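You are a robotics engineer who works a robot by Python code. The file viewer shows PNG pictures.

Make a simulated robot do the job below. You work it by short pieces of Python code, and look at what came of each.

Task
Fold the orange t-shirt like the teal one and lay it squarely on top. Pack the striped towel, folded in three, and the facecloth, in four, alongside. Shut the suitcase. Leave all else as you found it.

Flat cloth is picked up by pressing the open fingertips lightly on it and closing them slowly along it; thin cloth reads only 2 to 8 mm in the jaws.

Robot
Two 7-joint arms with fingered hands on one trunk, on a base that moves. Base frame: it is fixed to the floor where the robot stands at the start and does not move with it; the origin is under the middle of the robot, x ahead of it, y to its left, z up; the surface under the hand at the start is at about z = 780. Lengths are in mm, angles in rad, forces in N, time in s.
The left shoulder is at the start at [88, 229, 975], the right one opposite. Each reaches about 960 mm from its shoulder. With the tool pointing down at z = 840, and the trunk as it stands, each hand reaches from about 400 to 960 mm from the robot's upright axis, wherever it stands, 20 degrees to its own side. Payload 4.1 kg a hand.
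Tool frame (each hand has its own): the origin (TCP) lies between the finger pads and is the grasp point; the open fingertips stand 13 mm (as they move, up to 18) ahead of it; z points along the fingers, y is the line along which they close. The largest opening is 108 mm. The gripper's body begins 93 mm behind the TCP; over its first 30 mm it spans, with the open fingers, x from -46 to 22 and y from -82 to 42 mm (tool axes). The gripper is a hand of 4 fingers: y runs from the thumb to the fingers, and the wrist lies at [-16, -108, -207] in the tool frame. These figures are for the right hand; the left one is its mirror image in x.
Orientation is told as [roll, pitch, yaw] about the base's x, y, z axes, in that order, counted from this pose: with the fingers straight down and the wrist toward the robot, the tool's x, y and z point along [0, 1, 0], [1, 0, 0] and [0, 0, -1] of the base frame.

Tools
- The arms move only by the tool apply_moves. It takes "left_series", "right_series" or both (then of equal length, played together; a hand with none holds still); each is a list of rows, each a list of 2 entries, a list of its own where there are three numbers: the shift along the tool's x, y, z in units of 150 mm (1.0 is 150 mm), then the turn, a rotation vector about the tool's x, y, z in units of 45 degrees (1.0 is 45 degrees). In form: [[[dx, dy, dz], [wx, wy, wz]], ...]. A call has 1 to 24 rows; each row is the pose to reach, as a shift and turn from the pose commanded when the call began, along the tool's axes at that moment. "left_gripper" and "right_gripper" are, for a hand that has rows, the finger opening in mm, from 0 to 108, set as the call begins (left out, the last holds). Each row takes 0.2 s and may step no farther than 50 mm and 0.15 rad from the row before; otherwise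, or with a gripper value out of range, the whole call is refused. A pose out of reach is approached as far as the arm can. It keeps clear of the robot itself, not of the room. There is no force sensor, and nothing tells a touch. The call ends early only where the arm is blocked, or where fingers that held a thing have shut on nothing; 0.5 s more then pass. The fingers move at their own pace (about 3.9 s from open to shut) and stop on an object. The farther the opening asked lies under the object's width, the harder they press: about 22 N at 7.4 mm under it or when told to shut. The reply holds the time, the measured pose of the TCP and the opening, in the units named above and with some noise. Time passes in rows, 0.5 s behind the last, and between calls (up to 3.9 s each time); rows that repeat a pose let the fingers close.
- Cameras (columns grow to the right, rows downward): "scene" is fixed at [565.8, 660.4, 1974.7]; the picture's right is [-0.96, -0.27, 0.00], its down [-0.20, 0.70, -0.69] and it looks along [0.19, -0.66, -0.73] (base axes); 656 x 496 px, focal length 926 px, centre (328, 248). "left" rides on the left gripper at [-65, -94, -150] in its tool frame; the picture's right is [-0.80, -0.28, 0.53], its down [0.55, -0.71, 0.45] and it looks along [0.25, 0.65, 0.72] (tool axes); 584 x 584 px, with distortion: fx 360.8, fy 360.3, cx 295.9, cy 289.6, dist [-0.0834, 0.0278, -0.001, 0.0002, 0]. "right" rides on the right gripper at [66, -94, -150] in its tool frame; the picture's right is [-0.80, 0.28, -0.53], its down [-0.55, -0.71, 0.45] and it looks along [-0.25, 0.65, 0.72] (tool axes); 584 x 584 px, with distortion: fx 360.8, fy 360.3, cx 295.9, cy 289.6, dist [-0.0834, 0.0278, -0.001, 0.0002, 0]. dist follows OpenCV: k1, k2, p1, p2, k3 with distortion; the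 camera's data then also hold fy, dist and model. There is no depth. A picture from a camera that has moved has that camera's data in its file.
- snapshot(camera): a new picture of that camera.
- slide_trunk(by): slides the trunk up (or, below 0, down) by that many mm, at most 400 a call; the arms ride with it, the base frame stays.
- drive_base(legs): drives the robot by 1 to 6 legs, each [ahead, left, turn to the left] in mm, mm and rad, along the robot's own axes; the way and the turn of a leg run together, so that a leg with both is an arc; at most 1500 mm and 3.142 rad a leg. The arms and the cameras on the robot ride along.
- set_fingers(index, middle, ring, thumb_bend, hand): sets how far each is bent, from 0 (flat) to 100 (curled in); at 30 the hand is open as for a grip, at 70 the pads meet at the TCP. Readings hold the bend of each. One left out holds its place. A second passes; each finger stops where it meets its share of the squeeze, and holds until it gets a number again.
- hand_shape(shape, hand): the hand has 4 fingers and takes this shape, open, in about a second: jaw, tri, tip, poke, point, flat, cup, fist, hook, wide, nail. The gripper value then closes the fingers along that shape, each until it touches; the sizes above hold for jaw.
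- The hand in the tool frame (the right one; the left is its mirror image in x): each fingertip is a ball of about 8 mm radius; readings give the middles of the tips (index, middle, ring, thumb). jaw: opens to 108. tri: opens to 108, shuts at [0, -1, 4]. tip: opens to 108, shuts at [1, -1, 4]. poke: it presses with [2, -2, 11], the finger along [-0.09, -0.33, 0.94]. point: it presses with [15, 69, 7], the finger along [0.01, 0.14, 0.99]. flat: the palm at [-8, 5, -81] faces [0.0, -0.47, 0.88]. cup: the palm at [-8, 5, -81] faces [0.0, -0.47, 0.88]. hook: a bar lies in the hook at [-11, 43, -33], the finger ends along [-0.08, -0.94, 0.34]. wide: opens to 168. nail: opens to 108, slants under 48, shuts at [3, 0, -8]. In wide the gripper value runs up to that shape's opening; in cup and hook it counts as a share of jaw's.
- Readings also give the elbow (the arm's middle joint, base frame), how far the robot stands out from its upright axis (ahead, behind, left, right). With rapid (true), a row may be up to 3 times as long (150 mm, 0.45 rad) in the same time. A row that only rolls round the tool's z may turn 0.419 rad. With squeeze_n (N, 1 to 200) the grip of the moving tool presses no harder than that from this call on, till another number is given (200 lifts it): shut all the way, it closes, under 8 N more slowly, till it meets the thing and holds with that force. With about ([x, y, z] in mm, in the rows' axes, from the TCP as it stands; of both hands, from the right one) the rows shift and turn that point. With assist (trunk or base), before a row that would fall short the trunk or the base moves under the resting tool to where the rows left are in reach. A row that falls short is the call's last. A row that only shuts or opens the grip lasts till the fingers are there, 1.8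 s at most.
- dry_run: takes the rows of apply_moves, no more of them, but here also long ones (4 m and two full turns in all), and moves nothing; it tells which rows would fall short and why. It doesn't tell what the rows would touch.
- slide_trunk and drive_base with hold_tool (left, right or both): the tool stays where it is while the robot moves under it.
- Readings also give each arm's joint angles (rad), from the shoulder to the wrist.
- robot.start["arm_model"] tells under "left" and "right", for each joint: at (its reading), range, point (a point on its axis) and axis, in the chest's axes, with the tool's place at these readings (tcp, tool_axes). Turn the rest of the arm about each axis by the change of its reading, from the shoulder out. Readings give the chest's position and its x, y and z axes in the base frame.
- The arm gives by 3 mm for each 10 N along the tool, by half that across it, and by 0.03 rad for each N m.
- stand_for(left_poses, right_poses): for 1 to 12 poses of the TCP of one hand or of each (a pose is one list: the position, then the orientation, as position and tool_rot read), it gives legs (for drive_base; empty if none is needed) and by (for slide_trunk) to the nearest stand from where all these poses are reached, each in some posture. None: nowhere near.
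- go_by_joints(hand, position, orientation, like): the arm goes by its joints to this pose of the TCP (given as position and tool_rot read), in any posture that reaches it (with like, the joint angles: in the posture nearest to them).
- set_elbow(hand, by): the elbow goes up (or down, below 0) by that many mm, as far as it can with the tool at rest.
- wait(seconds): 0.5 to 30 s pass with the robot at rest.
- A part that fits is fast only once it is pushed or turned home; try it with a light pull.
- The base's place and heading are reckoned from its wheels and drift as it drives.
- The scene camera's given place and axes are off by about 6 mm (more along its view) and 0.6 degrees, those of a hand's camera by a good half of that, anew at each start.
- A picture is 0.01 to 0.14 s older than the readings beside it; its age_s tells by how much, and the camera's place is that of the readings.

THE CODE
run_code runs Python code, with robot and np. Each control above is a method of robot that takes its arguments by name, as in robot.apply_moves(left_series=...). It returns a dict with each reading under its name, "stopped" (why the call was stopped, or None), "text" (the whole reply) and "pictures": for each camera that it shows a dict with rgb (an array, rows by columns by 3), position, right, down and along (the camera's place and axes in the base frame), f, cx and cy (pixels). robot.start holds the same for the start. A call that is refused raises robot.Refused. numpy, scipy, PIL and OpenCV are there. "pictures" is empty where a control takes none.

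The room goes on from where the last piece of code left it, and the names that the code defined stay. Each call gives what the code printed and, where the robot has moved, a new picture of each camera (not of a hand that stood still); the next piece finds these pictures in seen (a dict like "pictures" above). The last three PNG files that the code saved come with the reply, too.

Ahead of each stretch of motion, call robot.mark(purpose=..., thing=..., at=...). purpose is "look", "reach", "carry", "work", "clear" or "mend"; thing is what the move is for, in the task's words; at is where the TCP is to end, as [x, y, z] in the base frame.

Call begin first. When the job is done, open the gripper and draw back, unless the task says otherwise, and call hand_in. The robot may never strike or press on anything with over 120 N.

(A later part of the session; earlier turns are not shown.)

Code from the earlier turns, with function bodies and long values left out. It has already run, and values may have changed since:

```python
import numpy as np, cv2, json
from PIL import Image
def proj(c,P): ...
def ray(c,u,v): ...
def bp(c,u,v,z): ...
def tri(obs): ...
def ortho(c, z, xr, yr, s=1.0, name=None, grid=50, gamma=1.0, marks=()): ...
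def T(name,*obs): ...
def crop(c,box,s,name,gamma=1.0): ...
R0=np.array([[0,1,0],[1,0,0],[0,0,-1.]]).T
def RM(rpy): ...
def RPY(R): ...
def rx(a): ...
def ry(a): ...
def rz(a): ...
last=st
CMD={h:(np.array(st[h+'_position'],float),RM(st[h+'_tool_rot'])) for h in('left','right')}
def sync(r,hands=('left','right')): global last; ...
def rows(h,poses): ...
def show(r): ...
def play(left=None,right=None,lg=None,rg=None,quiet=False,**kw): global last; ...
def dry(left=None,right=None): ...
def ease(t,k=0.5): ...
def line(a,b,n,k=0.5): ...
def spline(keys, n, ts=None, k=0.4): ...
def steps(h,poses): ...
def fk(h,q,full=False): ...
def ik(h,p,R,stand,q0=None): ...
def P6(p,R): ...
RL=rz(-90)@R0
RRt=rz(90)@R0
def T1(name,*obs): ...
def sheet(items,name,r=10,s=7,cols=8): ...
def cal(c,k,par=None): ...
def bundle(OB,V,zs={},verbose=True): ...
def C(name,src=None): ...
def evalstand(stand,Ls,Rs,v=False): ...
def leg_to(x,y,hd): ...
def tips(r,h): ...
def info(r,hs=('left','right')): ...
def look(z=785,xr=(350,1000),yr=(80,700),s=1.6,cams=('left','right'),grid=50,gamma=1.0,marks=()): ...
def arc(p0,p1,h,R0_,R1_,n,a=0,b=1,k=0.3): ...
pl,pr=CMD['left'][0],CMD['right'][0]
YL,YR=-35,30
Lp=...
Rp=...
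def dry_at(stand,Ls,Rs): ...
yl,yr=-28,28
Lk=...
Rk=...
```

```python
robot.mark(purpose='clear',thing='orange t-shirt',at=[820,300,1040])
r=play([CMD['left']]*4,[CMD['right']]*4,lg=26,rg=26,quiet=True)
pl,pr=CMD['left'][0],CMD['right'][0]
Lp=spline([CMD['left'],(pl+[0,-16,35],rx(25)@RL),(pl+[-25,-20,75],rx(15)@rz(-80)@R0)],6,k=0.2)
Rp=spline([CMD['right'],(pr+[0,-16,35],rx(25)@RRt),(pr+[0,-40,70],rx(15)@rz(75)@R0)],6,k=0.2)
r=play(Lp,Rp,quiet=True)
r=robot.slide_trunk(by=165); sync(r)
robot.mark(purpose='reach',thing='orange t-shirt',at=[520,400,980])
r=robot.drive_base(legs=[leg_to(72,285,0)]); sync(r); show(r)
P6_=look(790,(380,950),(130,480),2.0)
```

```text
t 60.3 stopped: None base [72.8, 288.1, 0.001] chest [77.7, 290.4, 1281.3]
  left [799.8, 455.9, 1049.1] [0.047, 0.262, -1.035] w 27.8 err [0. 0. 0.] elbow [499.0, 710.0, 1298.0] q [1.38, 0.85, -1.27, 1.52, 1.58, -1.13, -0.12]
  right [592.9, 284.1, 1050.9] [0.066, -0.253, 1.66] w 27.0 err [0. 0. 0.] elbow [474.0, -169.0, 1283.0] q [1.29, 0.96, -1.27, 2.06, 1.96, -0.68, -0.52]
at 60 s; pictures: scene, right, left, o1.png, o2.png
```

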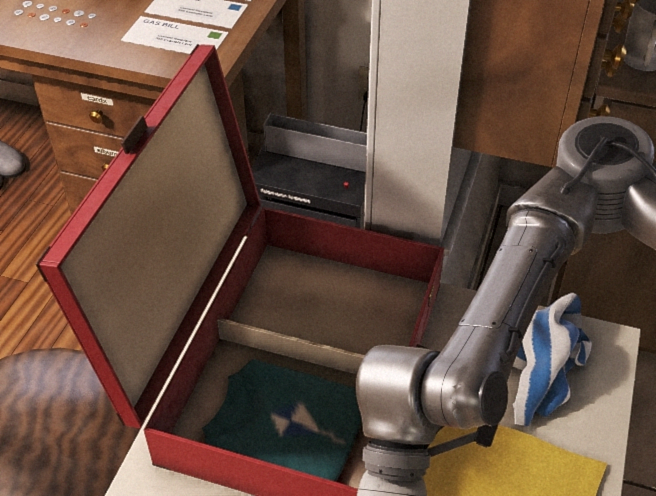

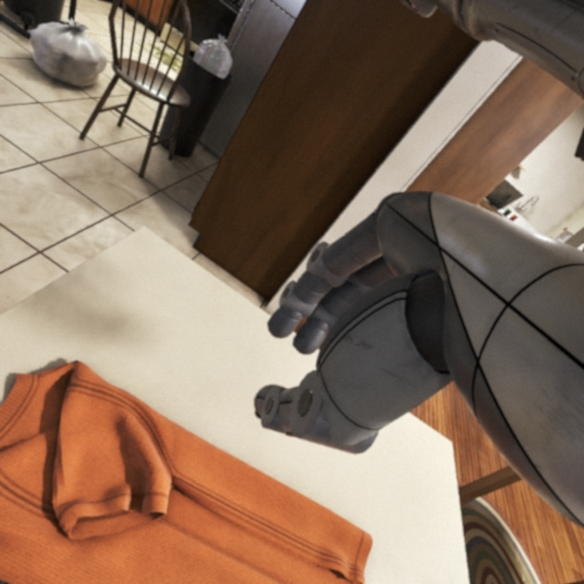

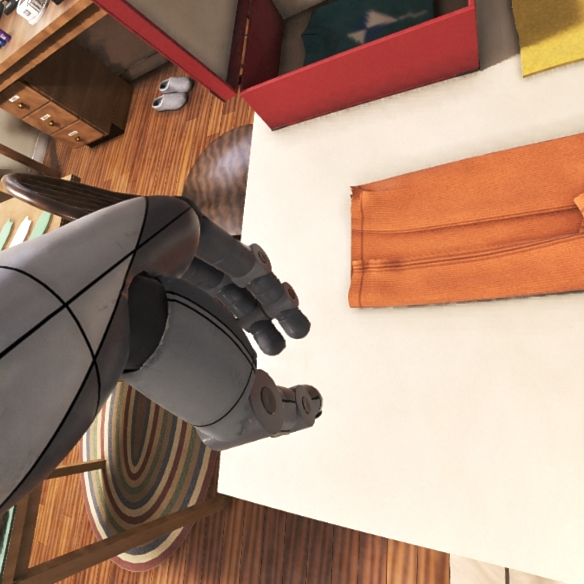

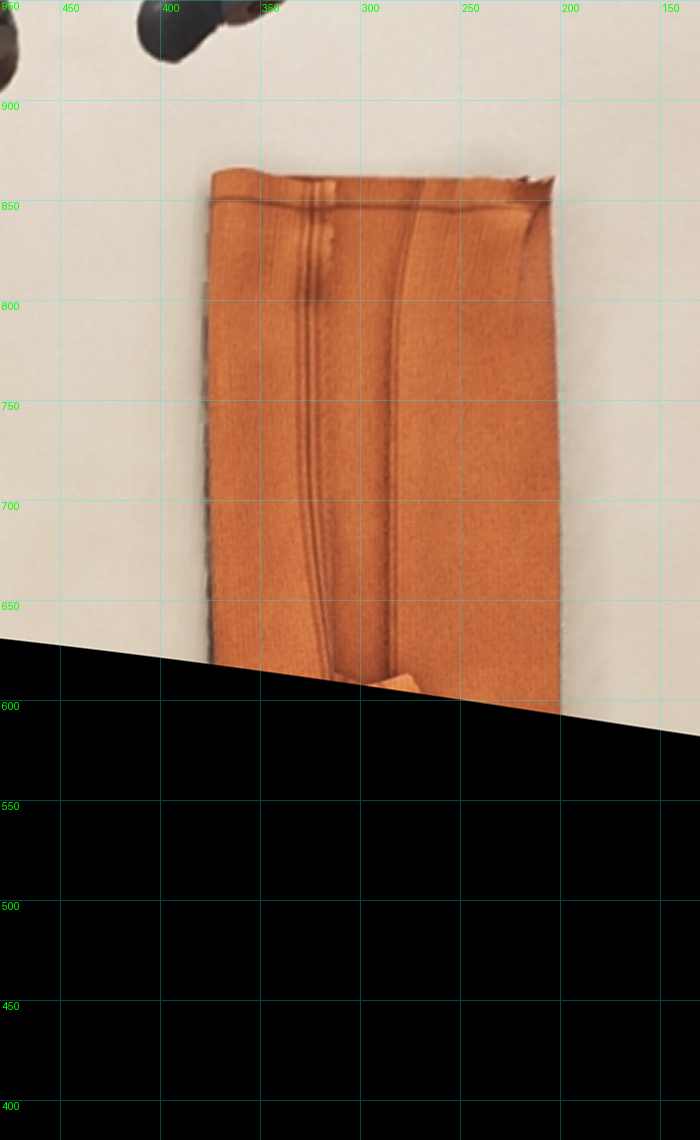

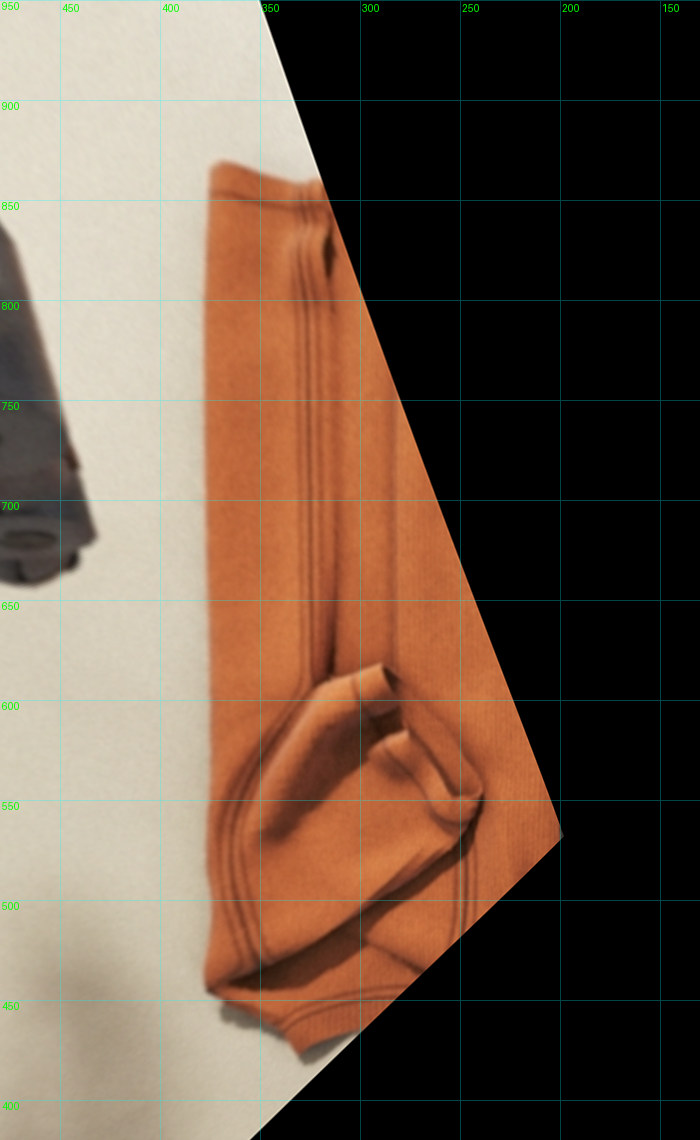

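```python
YL,YR=-28,28
Lp=spline([CMD['left'],(np.array([455,358,885.]),rz(YL)@R0)],14)
Rp=spline([CMD['right'],(np.array([452,218,885.]),rz(YR)@R0)],14)
print(steps('left',Lp),steps('right',Rp))
r=dry(Lp,Rp)
if 'short' not in r['text']:
    robot.mark(purpose='reach',thing='orange t-shirt',at=[455,358,885])
    r=play(Lp,Rp,lg=42,rg=48)
    P7=look(790,(380,650),(150,430),3.5,grid=20)
```

```text
(np.float64(34.4), 0.053) (np.float64(19.9), 0.105)
every row is in reach
left fingertips at the last pose, as now bent (base frame): [[470.0, 340.0, 881.0], [478.0, 357.0, 881.0], [486.0, 372.0, 885.0], [436.0, 369.0, 882.0]]
right fingertips at the last pose, as now bent (base frame): [[467.0, 235.0, 881.0], [475.0, 220.0, 881.0], [484.0, 204.0, 885.0], [433.0, 207.0, 882.0]]
t 63.6 stopped: None base [72.8, 288.0, 0.001] chest [75.3, 290.3, 1281.3]
  left [454.8, 357.4, 884.7] [-0.003, 0.0, -0.487] w 41.8 err [-0.2 -0.6 -0.3] elbow [362.0, 759.0, 1060.0] q [0.63, 0.79, -1.52, 2.48, 0.02, -1.45, 1.31]
  right [451.7, 217.7, 884.6] [0.0, -0.002, 0.49] w 46.4 err [-0.3 -0.3 -0.4] elbow [340.0, -182.0, 1044.0] q [0.55, 0.79, -1.44, 2.49, 0.0, -1.46, 1.23]
at 64 s; pictures: scene, right, left, o1.png, o2.png
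```

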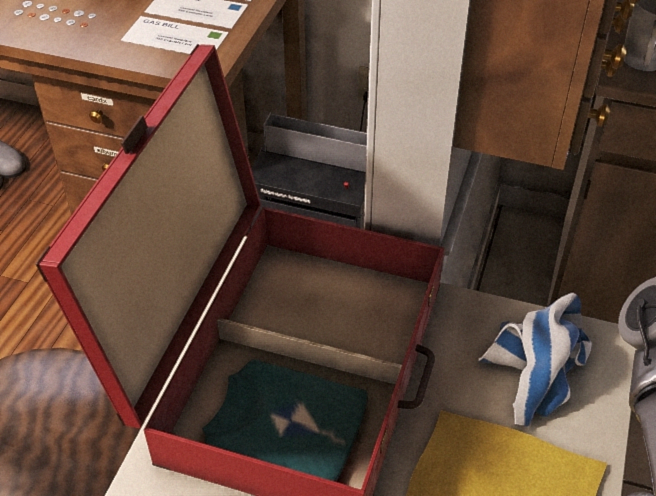

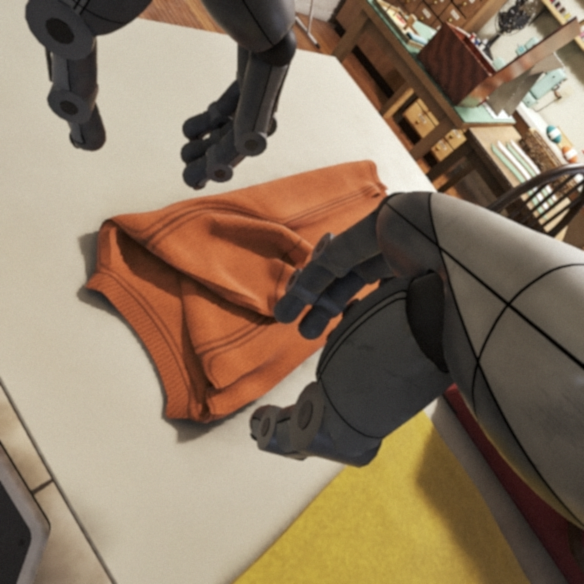

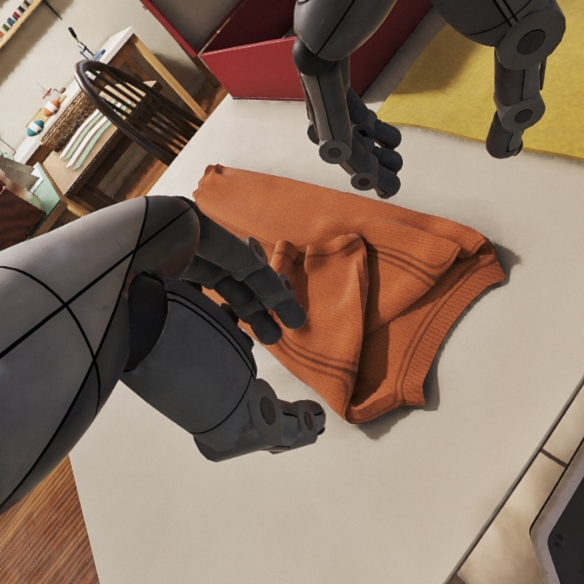

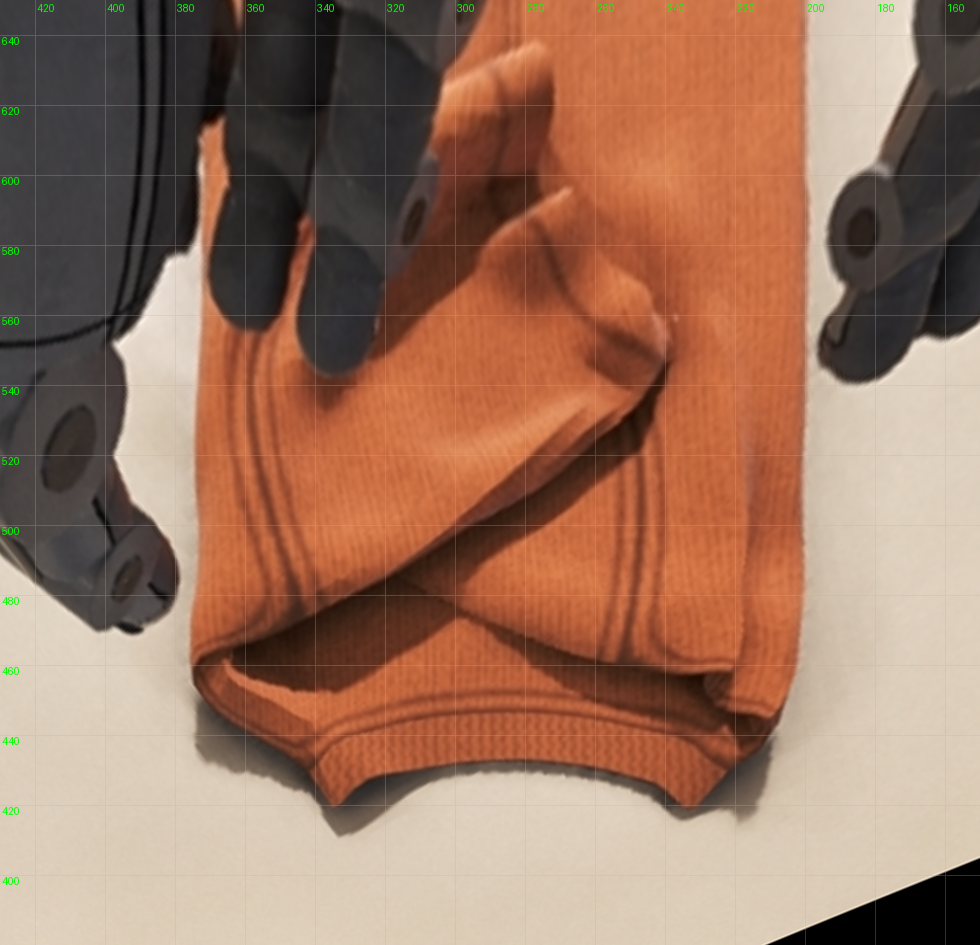

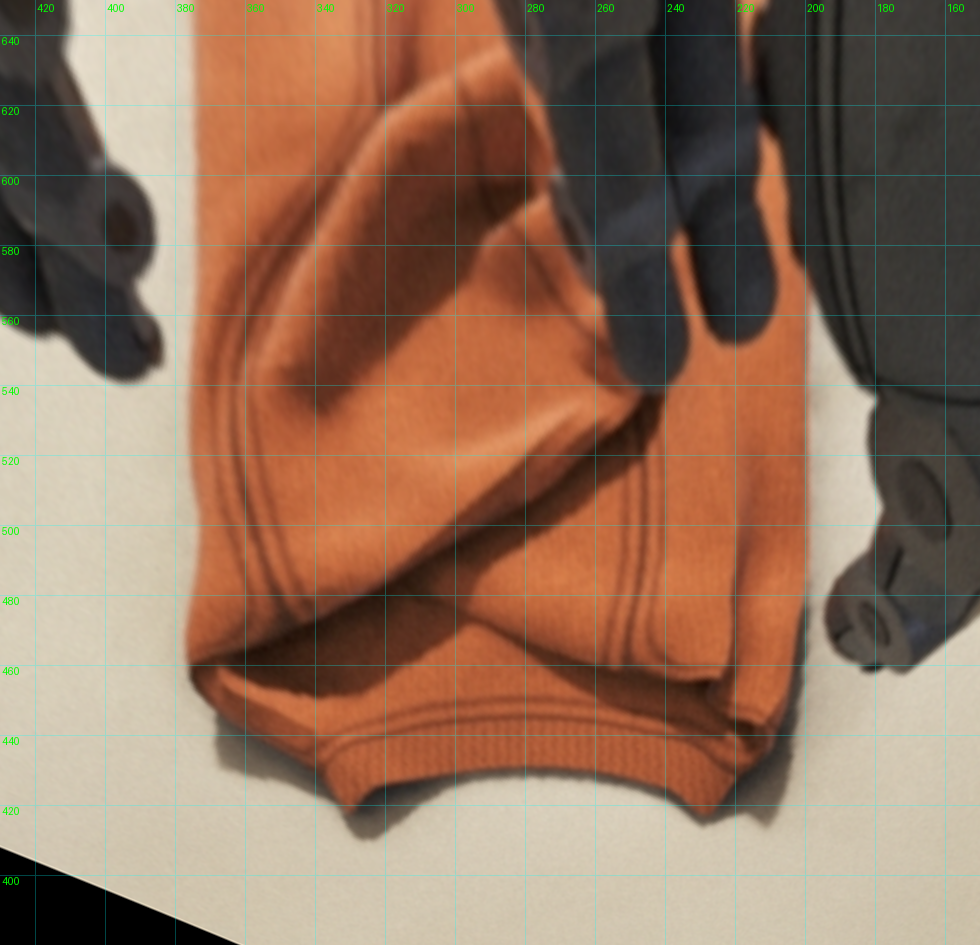

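```python
def tx(R,a): return R@rx(a)
Rl=tx(rz(YL)@R0,-3); Rr_=tx(rz(YR)@R0,-3)
gl=np.array([449,362,792.]); gr=np.array([439,216,792.])
Lp=spline([CMD['left'],(gl+[0,0,25],Rl),(gl,Rl)],8,ts=[0,1,2],k=0.6)
Rp=spline([CMD['right'],(gr+[0,0,25],Rr_),(gr,Rr_)],8,ts=[0,1,2],k=0.6)
r=dry(Lp,Rp)
if 'short' not in r['text']:
    r=play(Lp,Rp); info(r)
```

```text
every row is in reach
left fingertips at the last pose, as now bent (base frame): [[470.0, 341.0, 789.0], [480.0, 357.0, 789.0], [488.0, 373.0, 793.0], [425.0, 377.0, 787.0]]
right fingertips at the last pose, as now bent (base frame): [[463.0, 238.0, 789.0], [471.0, 223.0, 789.0], [480.0, 207.0, 794.0], [413.0, 199.0, 787.0]]
t 65.7 stopped: None base [72.8, 288.0, 0.001] chest [73.7, 290.2, 1281.9]
  left [449.0, 361.6, 794.5] [0.0, -0.056, -0.487] w 42.3 err [ 0.  -0.4  2.5] elbow [312.0, 765.0, 1028.0] q [0.48, 0.78, -1.57, 2.23, -0.23, -1.21, 1.35]
  right [438.5, 216.6, 794.8] [0.004, -0.054, 0.49] w 48.4 err [-0.5  0.6  2.8] elbow [289.0, -187.0, 1016.0] q [0.39, 0.78, -1.52, 2.25, -0.25, -1.21, 1.28]
left tips [[469.8, 339.4, 791.6], [479.8, 357.6, 791.9], [487.7, 373.4, 795.7], [424.5, 375.9, 789.9]] bend [55.0, 55.0, 54.0, 55.0]
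right tips [[462.5, 237.8, 792.7], [470.3, 222.6, 792.1], [479.2, 207.6, 796.1], [412.1, 199.1, 789.6]] bend [52.0, 53.0, 52.0, 52.0]
at 66 s; pictures: scene, right, left
```

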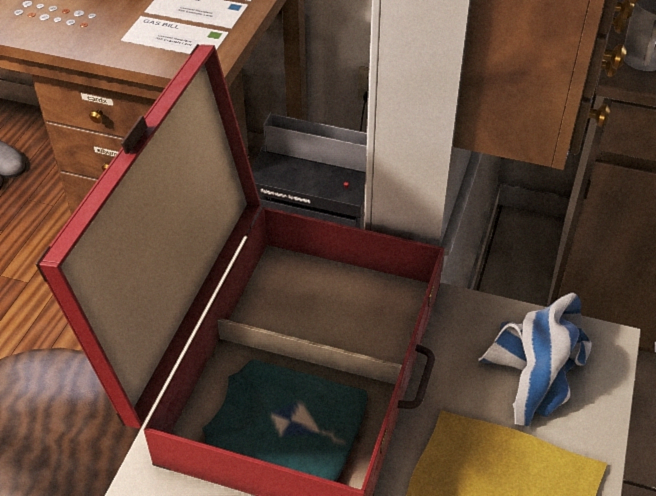

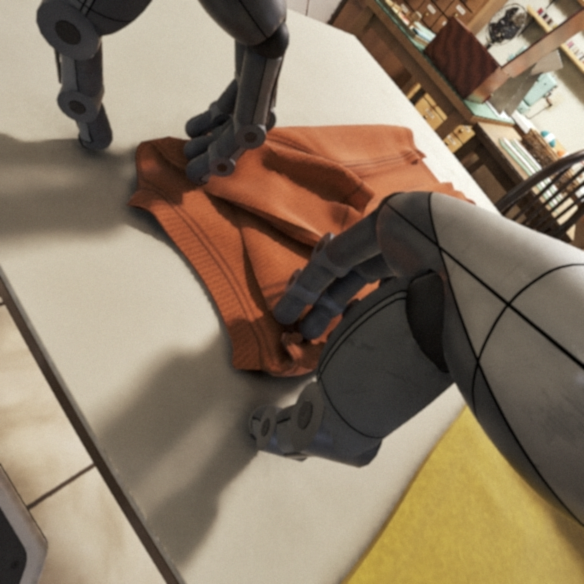

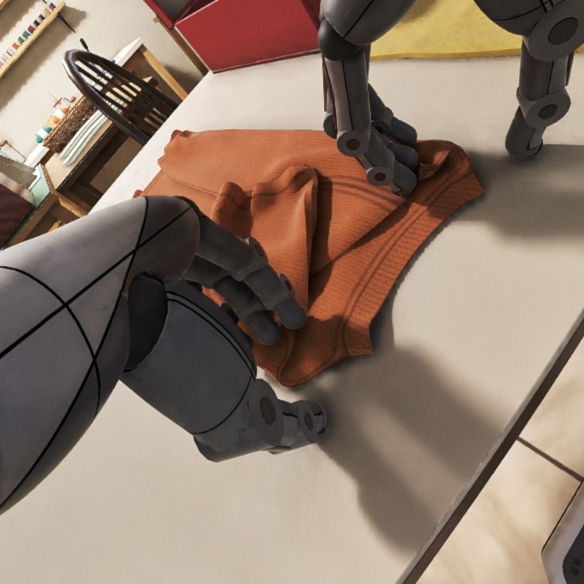

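```python
robot.mark(purpose='work',thing='orange t-shirt',at=[840,352,825])
gl=CMD['left'][0]+21*(rz(YL)@R0)[:,1]; gr=CMD['right'][0]+24*(rz(YR)@R0)[:,1]
Lp=line(CMD['left'],(gl,tx(rz(YL)@R0,-1)),8,0); Rp=line(CMD['right'],(gr,tx(rz(YR)@R0,-1)),8,0)
Lp+=[Lp[-1]]*2; Rp+=[Rp[-1]]*2
r=play(Lp,Rp,lg=0,rg=0,squeeze_n=14); info(r)
AL=(CMD['left'][0].copy(),[840,354,822],150,CMD['left'][1],ry(18)@rz(YL)@R0)
AR=(CMD['right'][0].copy(),[847,225,822],155,CMD['right'][1],ry(18)@rz(YR)@R0)
Lp=arc(*AL,10,0,0.33); Rp=arc(*AR,10,0,0.33)
r=dry(Lp,Rp)
if 'short' not in r['text']:
    r=play(Lp,Rp)
```

```text
t 68.2 stopped: None base [72.8, 288.0, 0.001] chest [73.5, 290.3, 1281.1]
  left [467.5, 351.1, 795.5] [0.002, -0.024, -0.49] w 0.0 err [-0.  -1.   3.5] elbow [336.0, 752.0, 1032.0] q [0.54, 0.75, -1.56, 2.21, -0.13, -1.22, 1.33]
  right [460.4, 228.7, 795.9] [0.003, -0.024, 0.487] w 0.0 err [0.2 1.4 3.9] elbow [312.0, -171.0, 1015.0] q [0.45, 0.74, -1.49, 2.23, -0.14, -1.24, 1.26]
left tips [[465.9, 341.7, 790.5], [478.4, 357.3, 792.6], [481.4, 375.3, 795.5], [461.0, 353.5, 789.8]] bend [70.0, 70.0, 72.0, 70.0]
right tips [[459.1, 236.7, 792.3], [469.6, 221.8, 791.2], [473.1, 205.6, 796.3], [449.2, 222.2, 790.5]] bend [70.0, 71.0, 72.0, 70.0]
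every row is in reach
left fingertips at the last pose, as now bent (base frame): [[570.0, 343.0, 924.0], [582.0, 358.0, 925.0], [585.0, 376.0, 928.0], [565.0, 355.0, 925.0]]
right fingertips at the last pose, as now bent (base frame): [[566.0, 235.0, 930.0], [577.0, 220.0, 929.0], [582.0, 203.0, 932.0], [557.0, 221.0, 930.0]]
t 71.5 stopped: None base [72.8, 288.0, 0.001] chest [76.3, 290.5, 1282.1]
  left [571.9, 352.7, 928.6] [-0.047, 0.075, -0.492] w 0.0 err [ 0.3  0.  -0.9] elbow [429.0, 753.0, 1139.0] q [0.89, 0.84, -1.33, 2.3, 0.51, -1.27, 1.23]
  right [568.2, 226.7, 933.7] [0.045, 0.08, 0.49] w 0.0 err [-0.   0.1 -0.1] elbow [421.0, -170.0, 1120.0] q [0.83, 0.82, -1.25, 2.32, 0.52, -1.34, 1.18]
at 72 s; pictures: scene, right, left
```

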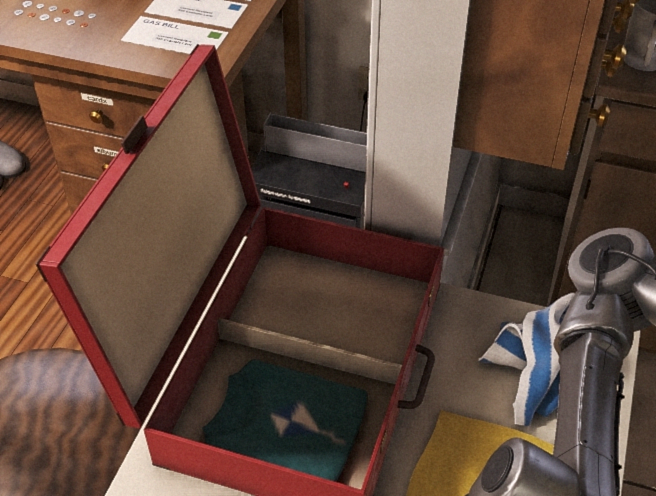

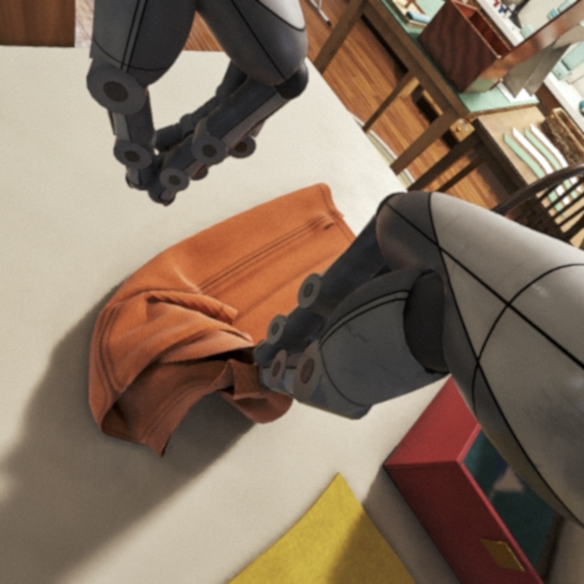

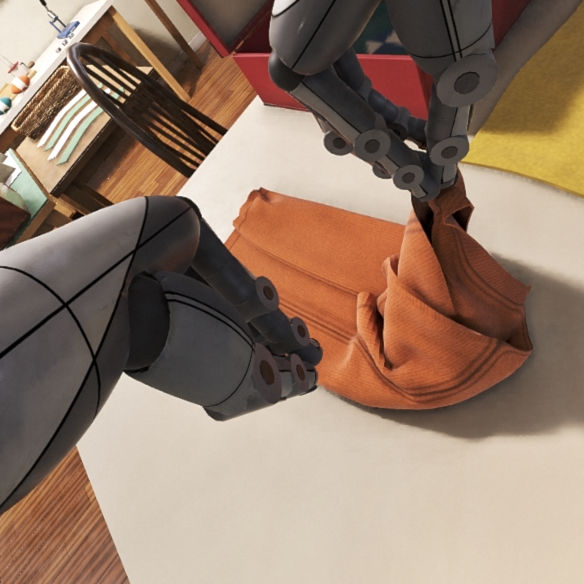

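```python
robot.mark(purpose='mend',thing='orange t-shirt',at=[456,226,803])
Rp=spline([CMD['right'],(np.array([505,226,880.]),ry(3)@rz(YR)@R0),(np.array([468,226,828.]),rz(YR)@R0),(np.array([454,226,803.]),rz(YR)@R0)],12)
Lp=spline([CMD['left'],(np.array([510,375,925.]),rz(YL)@R0),(np.array([462,375,885.]),rz(YL)@R0)],12)
r=dry(Lp,Rp)
if 'short' not in r['text']:
    r=play(Lp,Rp,lg=46)
    P8=look(790,(380,650),(150,430),3.5,grid=20)
```

```text
every row is in reach
left fingertips at the last pose, as now bent (base frame): [[460.0, 366.0, 881.0], [470.0, 382.0, 881.0], [478.0, 397.0, 885.0], [455.0, 378.0, 882.0]]
right fingertips at the last pose, as now bent (base frame): [[451.0, 235.0, 799.0], [464.0, 220.0, 798.0], [468.0, 203.0, 803.0], [448.0, 224.0, 800.0]]
t 74.5 stopped: None base [72.8, 288.0, 0.001] chest [74.7, 290.5, 1281.6]
  left [462.0, 375.2, 884.6] [0.0, 0.002, -0.489] w 47.0 err [ 0.   0.2 -0.4] elbow [357.0, 777.0, 1075.0] q [0.63, 0.85, -1.5, 2.48, 0.03, -1.4, 1.3]
  right [454.0, 226.5, 803.2] [0.005, 0.003, 0.487] w 0.0 err [0.  0.5 0.2] elbow [315.0, -173.0, 1019.0] q [0.46, 0.74, -1.49, 2.26, -0.11, -1.27, 1.25]
at 75 s; pictures: scene, right, left, o1.png, o2.png
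```

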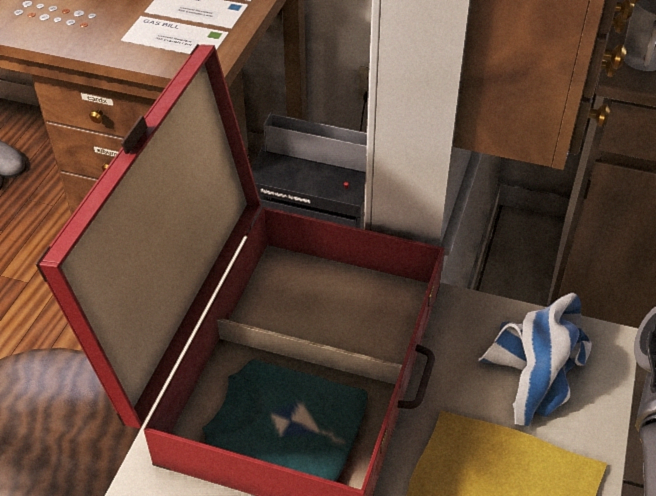

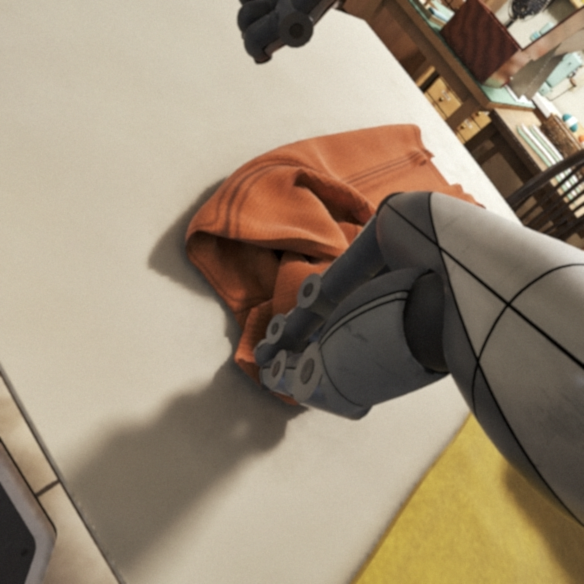

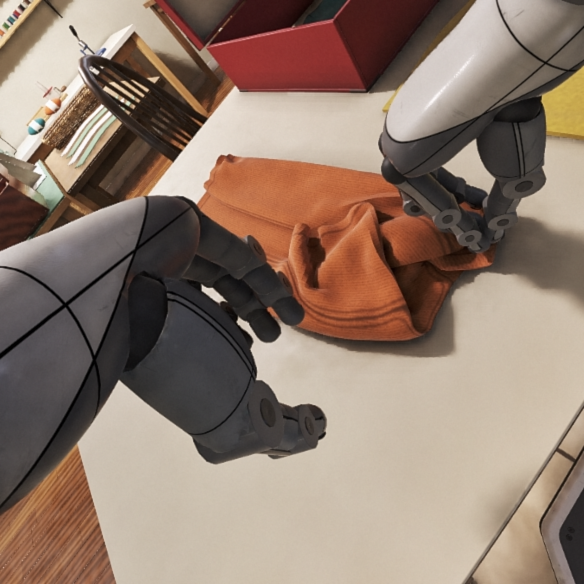

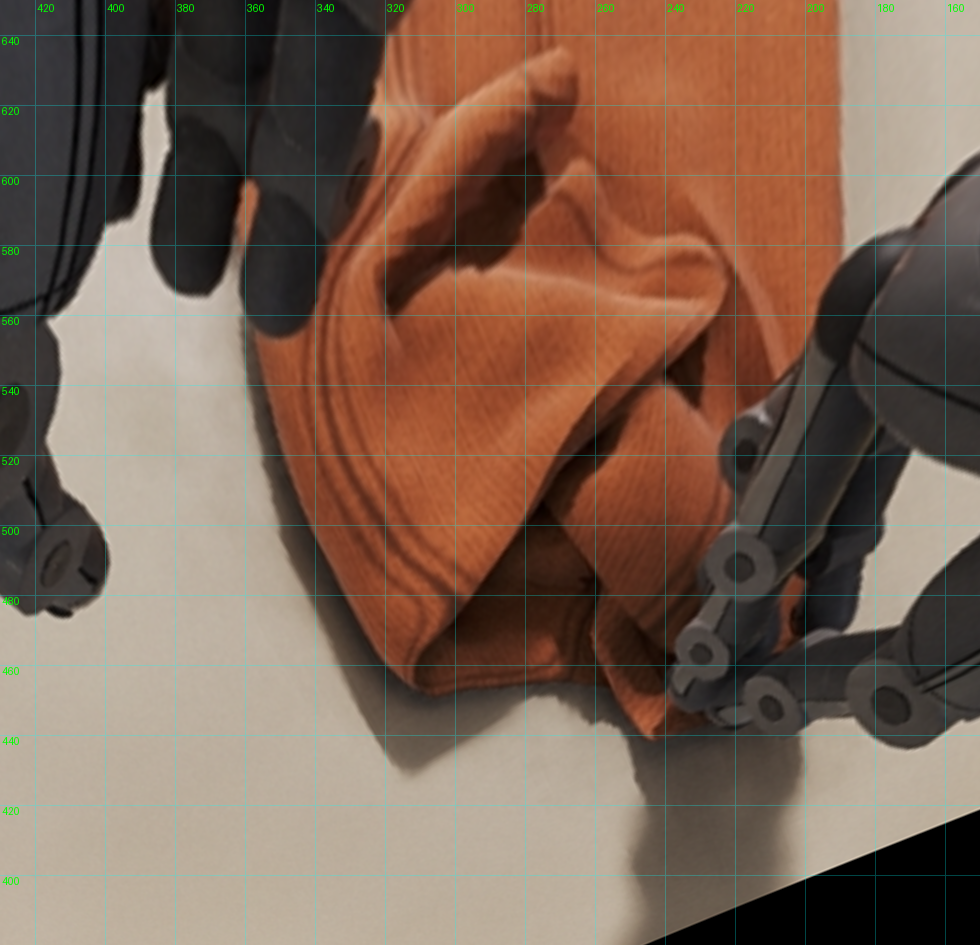

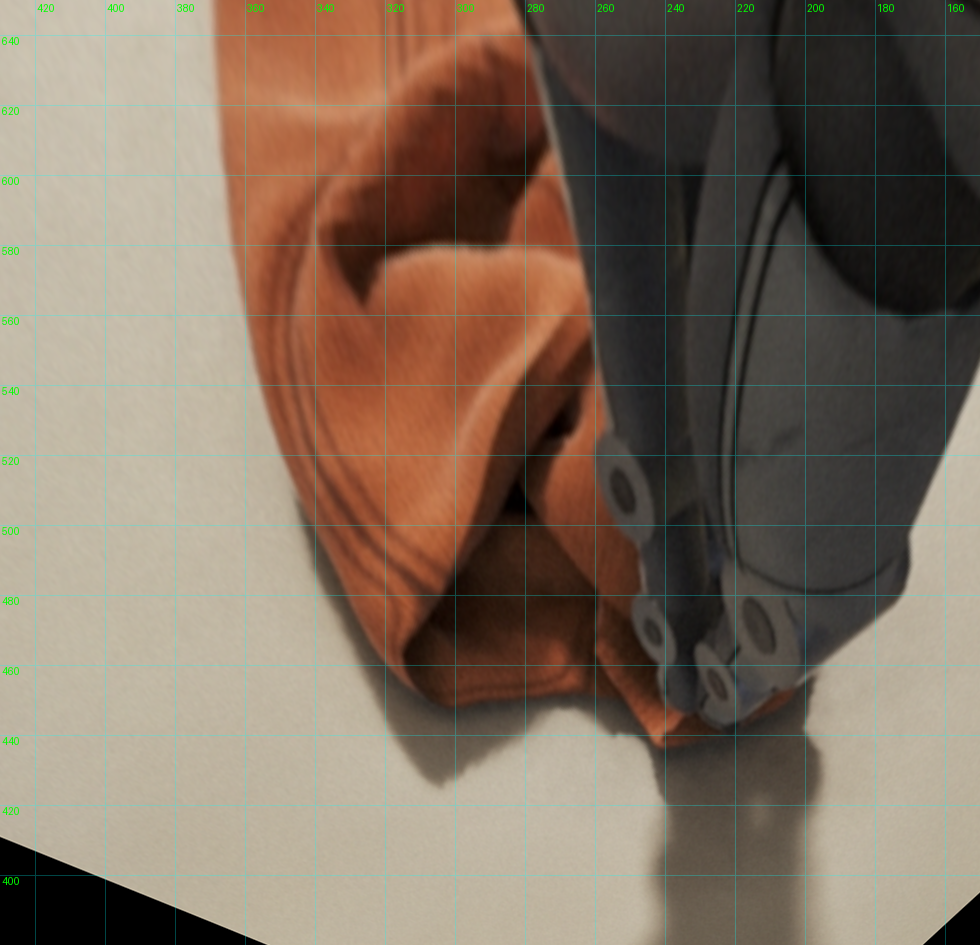

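```python
cl,cr=cal(P8['left'],'L'),cal(P8['right'],'R')
crop(P8['left'],(260,170,520,370),4.4,'c1.png',0.7)
crop(P8['right'],(140,130,400,420),3.6,'c2.png',0.7)
T1('corner',(cl,417,335),(cr,187,241))
T1('seam top',(cl,407,308),(cr,232,237))
T1('collar',(cl,449,283),(cr,239,311))
```

```text
corner [459. 314. 784.] [0.8 0.8]
seam top [473. 301. 799.] [1.9 1.9]
collar [464. 264. 777.] [0.6 0.6]
at 75 s; pictures: c1.png, c2.png
```

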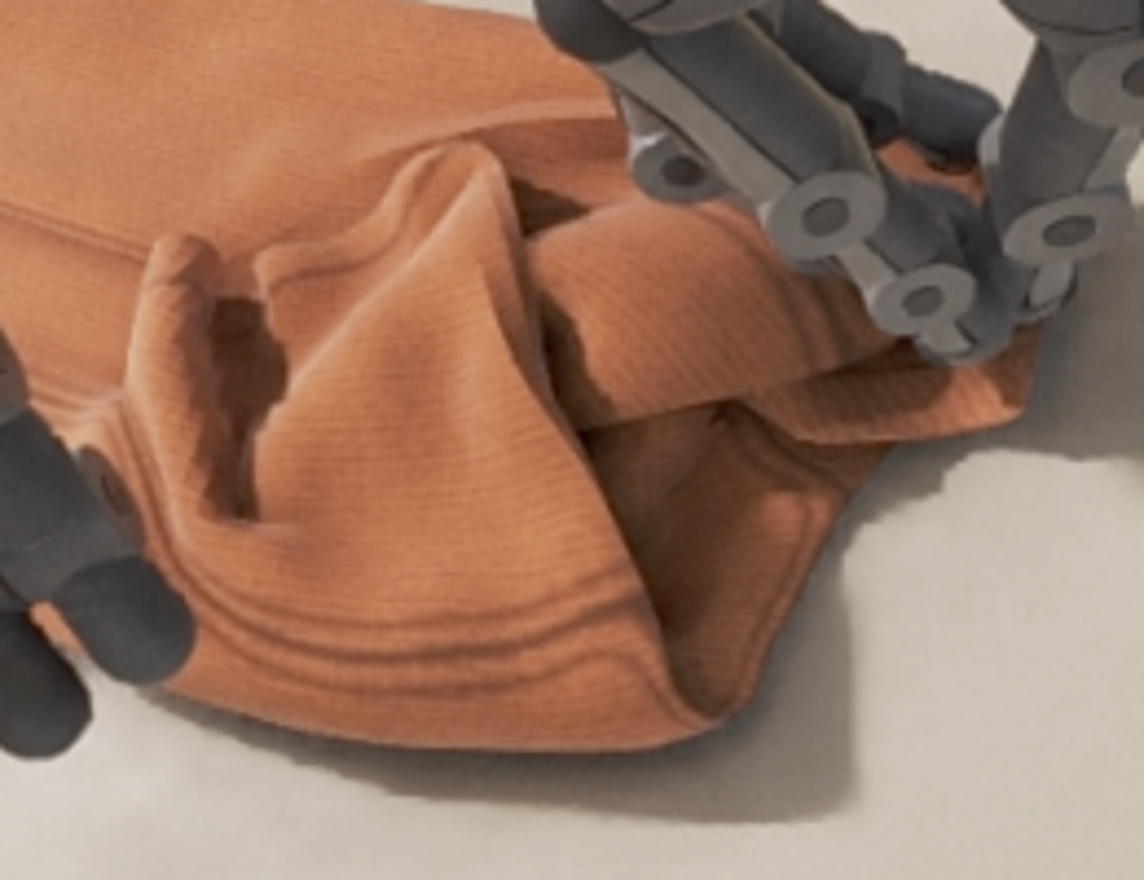

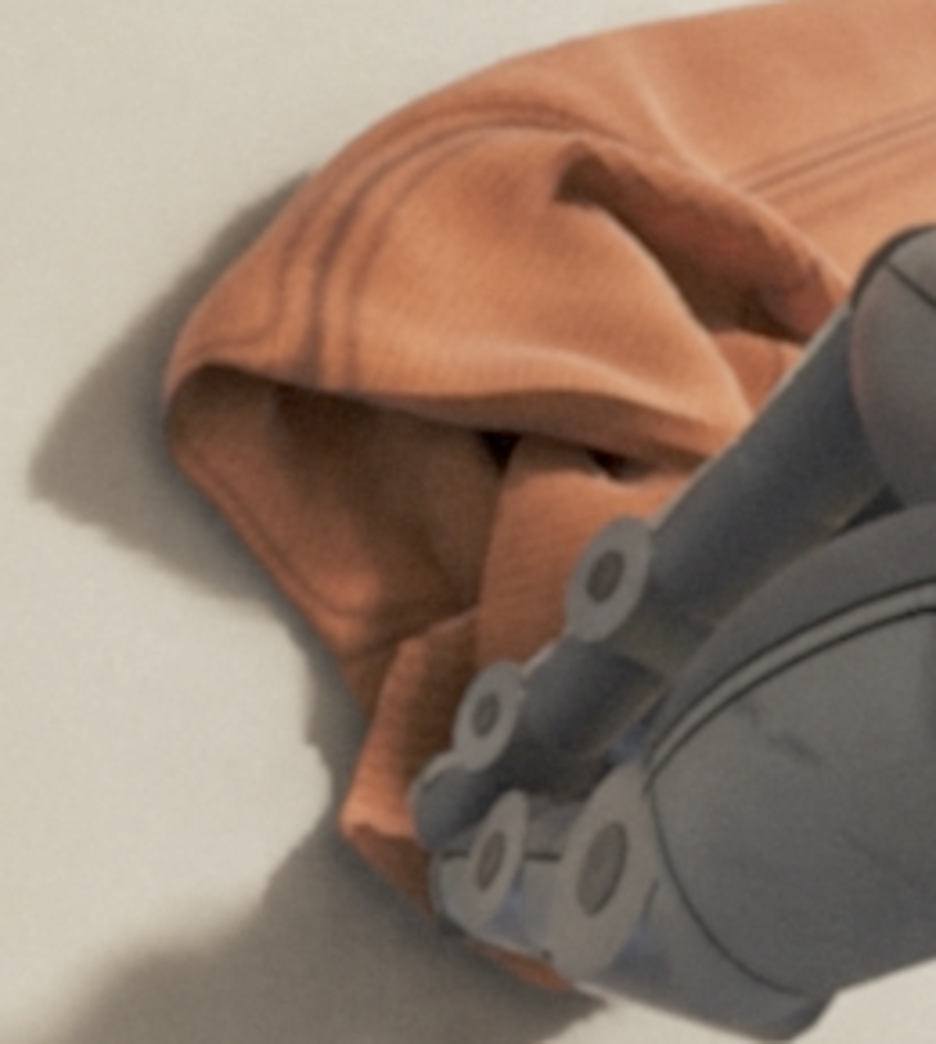

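```python
YL=-35
Rl=tx(rz(YL)@R0,-3); gl=np.array([474,320,791.5])
Lp=spline([CMD['left'],(gl+[0,4,40],Rl),(gl,Rl)],10,ts=[0,1,2],k=0.6)
r=dry(Lp,None)
if 'short' not in r['text']:
    robot.mark(purpose='mend',thing='orange t-shirt',at=gl.tolist())
    r=play(Lp,None,lg=50); info(r,['left'])
    A=robot.snapshot(camera='right')['pictures']['right']; Image.fromarray(A['rgb']).save('c1.png')
    r=play([CMD['left']]*10,None,lg=0,squeeze_n=22); info(r,['left'])
    A=robot.snapshot(camera='right')['pictures']['right']; crop(A,(60,60,400,420),3,'c2.png',0.7)
```

```text
every row is in reach
left fingertips at the last pose, as now bent (base frame): [[495.0, 296.0, 789.0], [505.0, 311.0, 789.0], [516.0, 325.0, 793.0], [451.0, 340.0, 786.0]]
t 77.0 stopped: None base [72.8, 288.1, 0.001] chest [74.2, 290.4, 1281.2]
  left [474.3, 319.5, 794.4] [-0.003, -0.056, -0.609] w 50.8 err [ 0.3 -0.5  2.9] elbow [351.0, 736.0, 1029.0] q [0.58, 0.7, -1.58, 2.16, -0.12, -1.14, 1.27]
  right [453.9, 226.2, 802.8] [0.005, 0.003, 0.487] w 0.0 err [-0.1  0.2 -0.2] elbow [315.0, -173.0, 1018.0] q [0.46, 0.75, -1.49, 2.26, -0.11, -1.27, 1.25]
left tips [[496.7, 294.6, 792.8], [506.3, 309.2, 792.5], [517.3, 323.8, 795.7], [449.8, 340.5, 789.9]] bend [52.0, 53.0, 52.0, 50.0]
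t 82.0 stopped: None base [72.8, 288.0, 0.001] chest [74.2, 290.1, 1281.0]
  left [474.3, 319.2, 794.7] [0.002, -0.056, -0.609] w 0.0 err [ 0.3 -0.8  3.2] elbow [352.0, 735.0, 1029.0] q [0.58, 0.7, -1.58, 2.17, -0.12, -1.14, 1.27]
  right [453.9, 226.0, 802.9] [0.005, 0.003, 0.487] w 0.0 err [-0.1  0.  -0.1] elbow [315.0, -173.0, 1018.0] q [0.46, 0.75, -1.49, 2.26, -0.11, -1.27, 1.25]
left tips [[471.1, 310.4, 791.0], [485.9, 323.8, 792.5], [491.9, 340.1, 795.2], [464.1, 325.7, 790.0]] bend [69.0, 71.0, 71.0, 69.0]
at 82 s; pictures: scene, left, c1.png, c2.png
```

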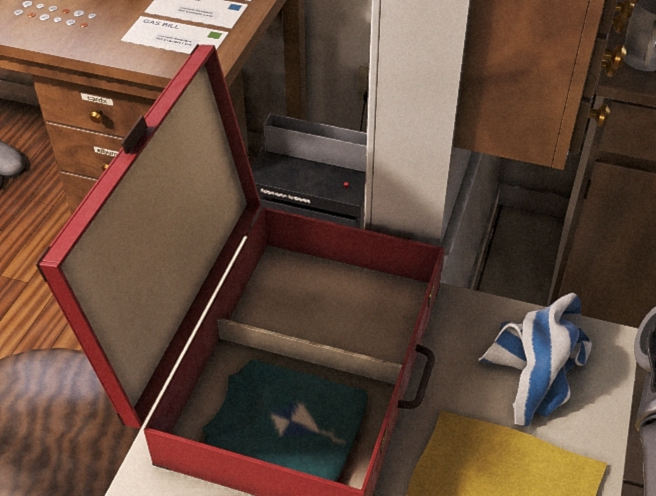

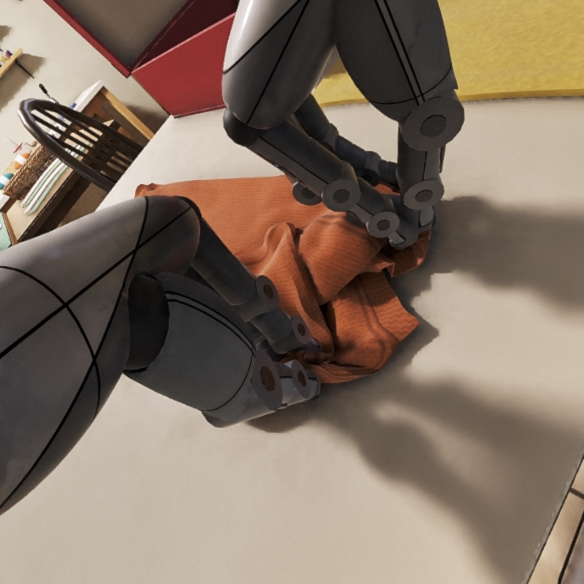

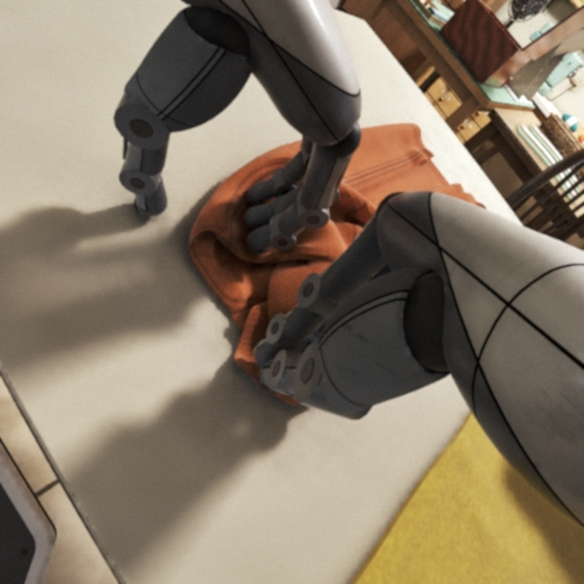

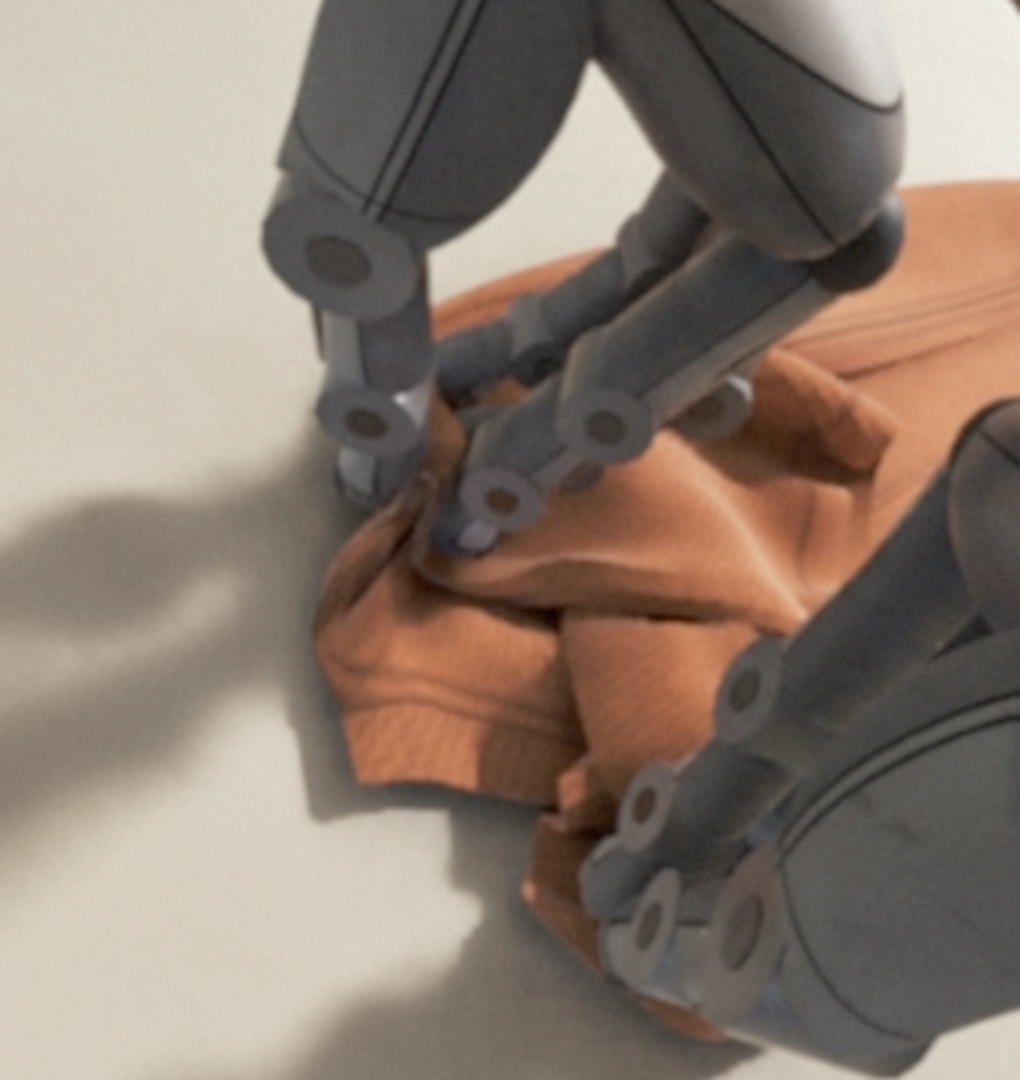

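```python
YL=-30
Lp=spline([CMD['left'],(np.array([472,335,818.]),rz(-33)@R0),(np.array([478,366,845.]),rz(YL)@R0)],8)
Rp=spline([CMD['right'],(np.array([470,222,845.]),rz(YR)@R0)],8)
robot.mark(purpose='work',thing='orange t-shirt',at=[840,362,825])
r=play(Lp,Rp)
```

```text
t 84.1 stopped: None base [72.8, 288.0, 0.001] chest [75.2, 290.4, 1281.7]
  left [478.3, 365.8, 844.4] [-0.004, -0.002, -0.525] w 0.0 err [ 0.3 -0.2 -0.6] elbow [357.0, 771.0, 1068.0] q [0.63, 0.83, -1.53, 2.34, 0.0, -1.26, 1.29]
  right [470.2, 222.6, 844.8] [0.005, 0.003, 0.487] w 0.0 err [ 0.2  0.6 -0.2] elbow [338.0, -178.0, 1040.0] q [0.54, 0.78, -1.46, 2.35, -0.01, -1.34, 1.24]
at 84 s; pictures: scene, right, left
```

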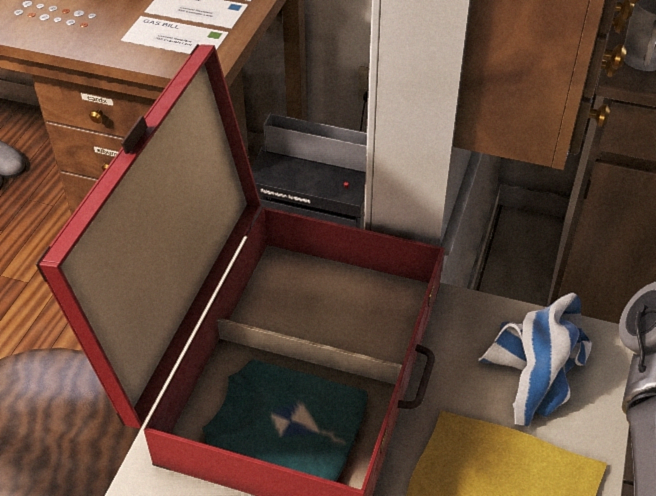

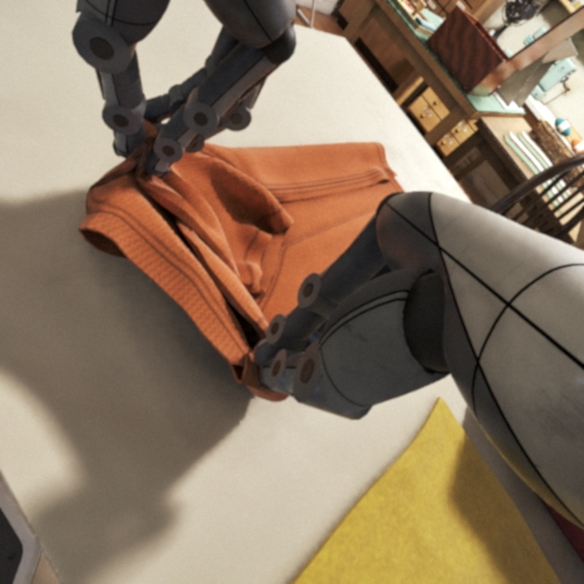

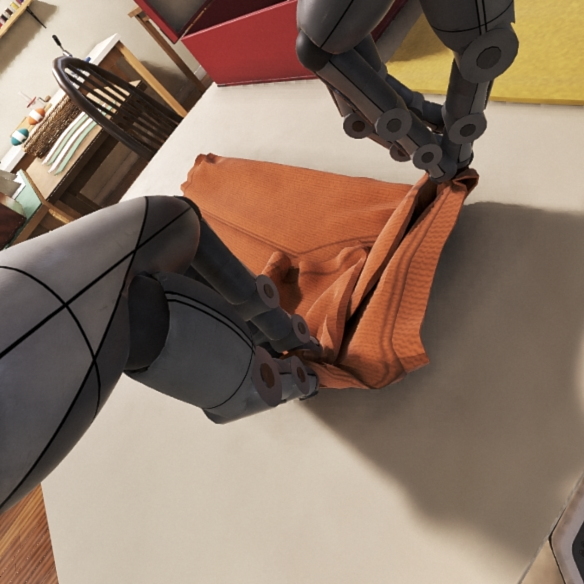

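```python
Lp=spline([CMD['left'],(np.array([555,365,925.]),ry(4)@rz(YL)@R0),(np.array([660,364,955.]),ry(10)@rz(YL)@R0),(np.array([740,363,925.]),ry(16)@rz(YL)@R0)],14)
Rp=spline([CMD['right'],(np.array([552,221,928.]),ry(4)@rz(YR)@R0),(np.array([660,220,958.]),ry(10)@rz(YR)@R0),(np.array([743,219,928.]),ry(16)@rz(YR)@R0)],14)
r=dry(Lp,Rp)
if 'short' not in r['text']:
    r=play(Lp,Rp)
    P9=look(788,(600,950),(130,450),3,grid=20)
```

```text
every row is in reach
left fingertips at the last pose, as now bent (base frame): [[738.0, 353.0, 920.0], [748.0, 370.0, 919.0], [753.0, 387.0, 921.0], [730.0, 367.0, 923.0]]
right fingertips at the last pose, as now bent (base frame): [[739.0, 227.0, 925.0], [751.0, 212.0, 921.0], [756.0, 196.0, 924.0], [737.0, 217.0, 927.0]]
t 90.2 stopped: None base [72.8, 288.0, 0.001] chest [77.6, 290.3, 1281.2]
  left [740.1, 363.2, 924.5] [-0.143, 0.239, -0.543] w 0.0 err [ 0.1  0.2 -0.5] elbow [493.0, 694.0, 1199.0] q [1.15, 0.73, -1.3, 1.67, 1.15, -1.01, 0.74]
  right [743.0, 219.0, 928.1] [0.134, 0.243, 0.506] w 0.0 err [0.  0.  0.1] elbow [487.0, -108.0, 1170.0] q [1.07, 0.69, -1.16, 1.67, 1.08, -1.13, 0.74]
at 91 s; pictures: scene, right, left, o1.png, o2.png
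```

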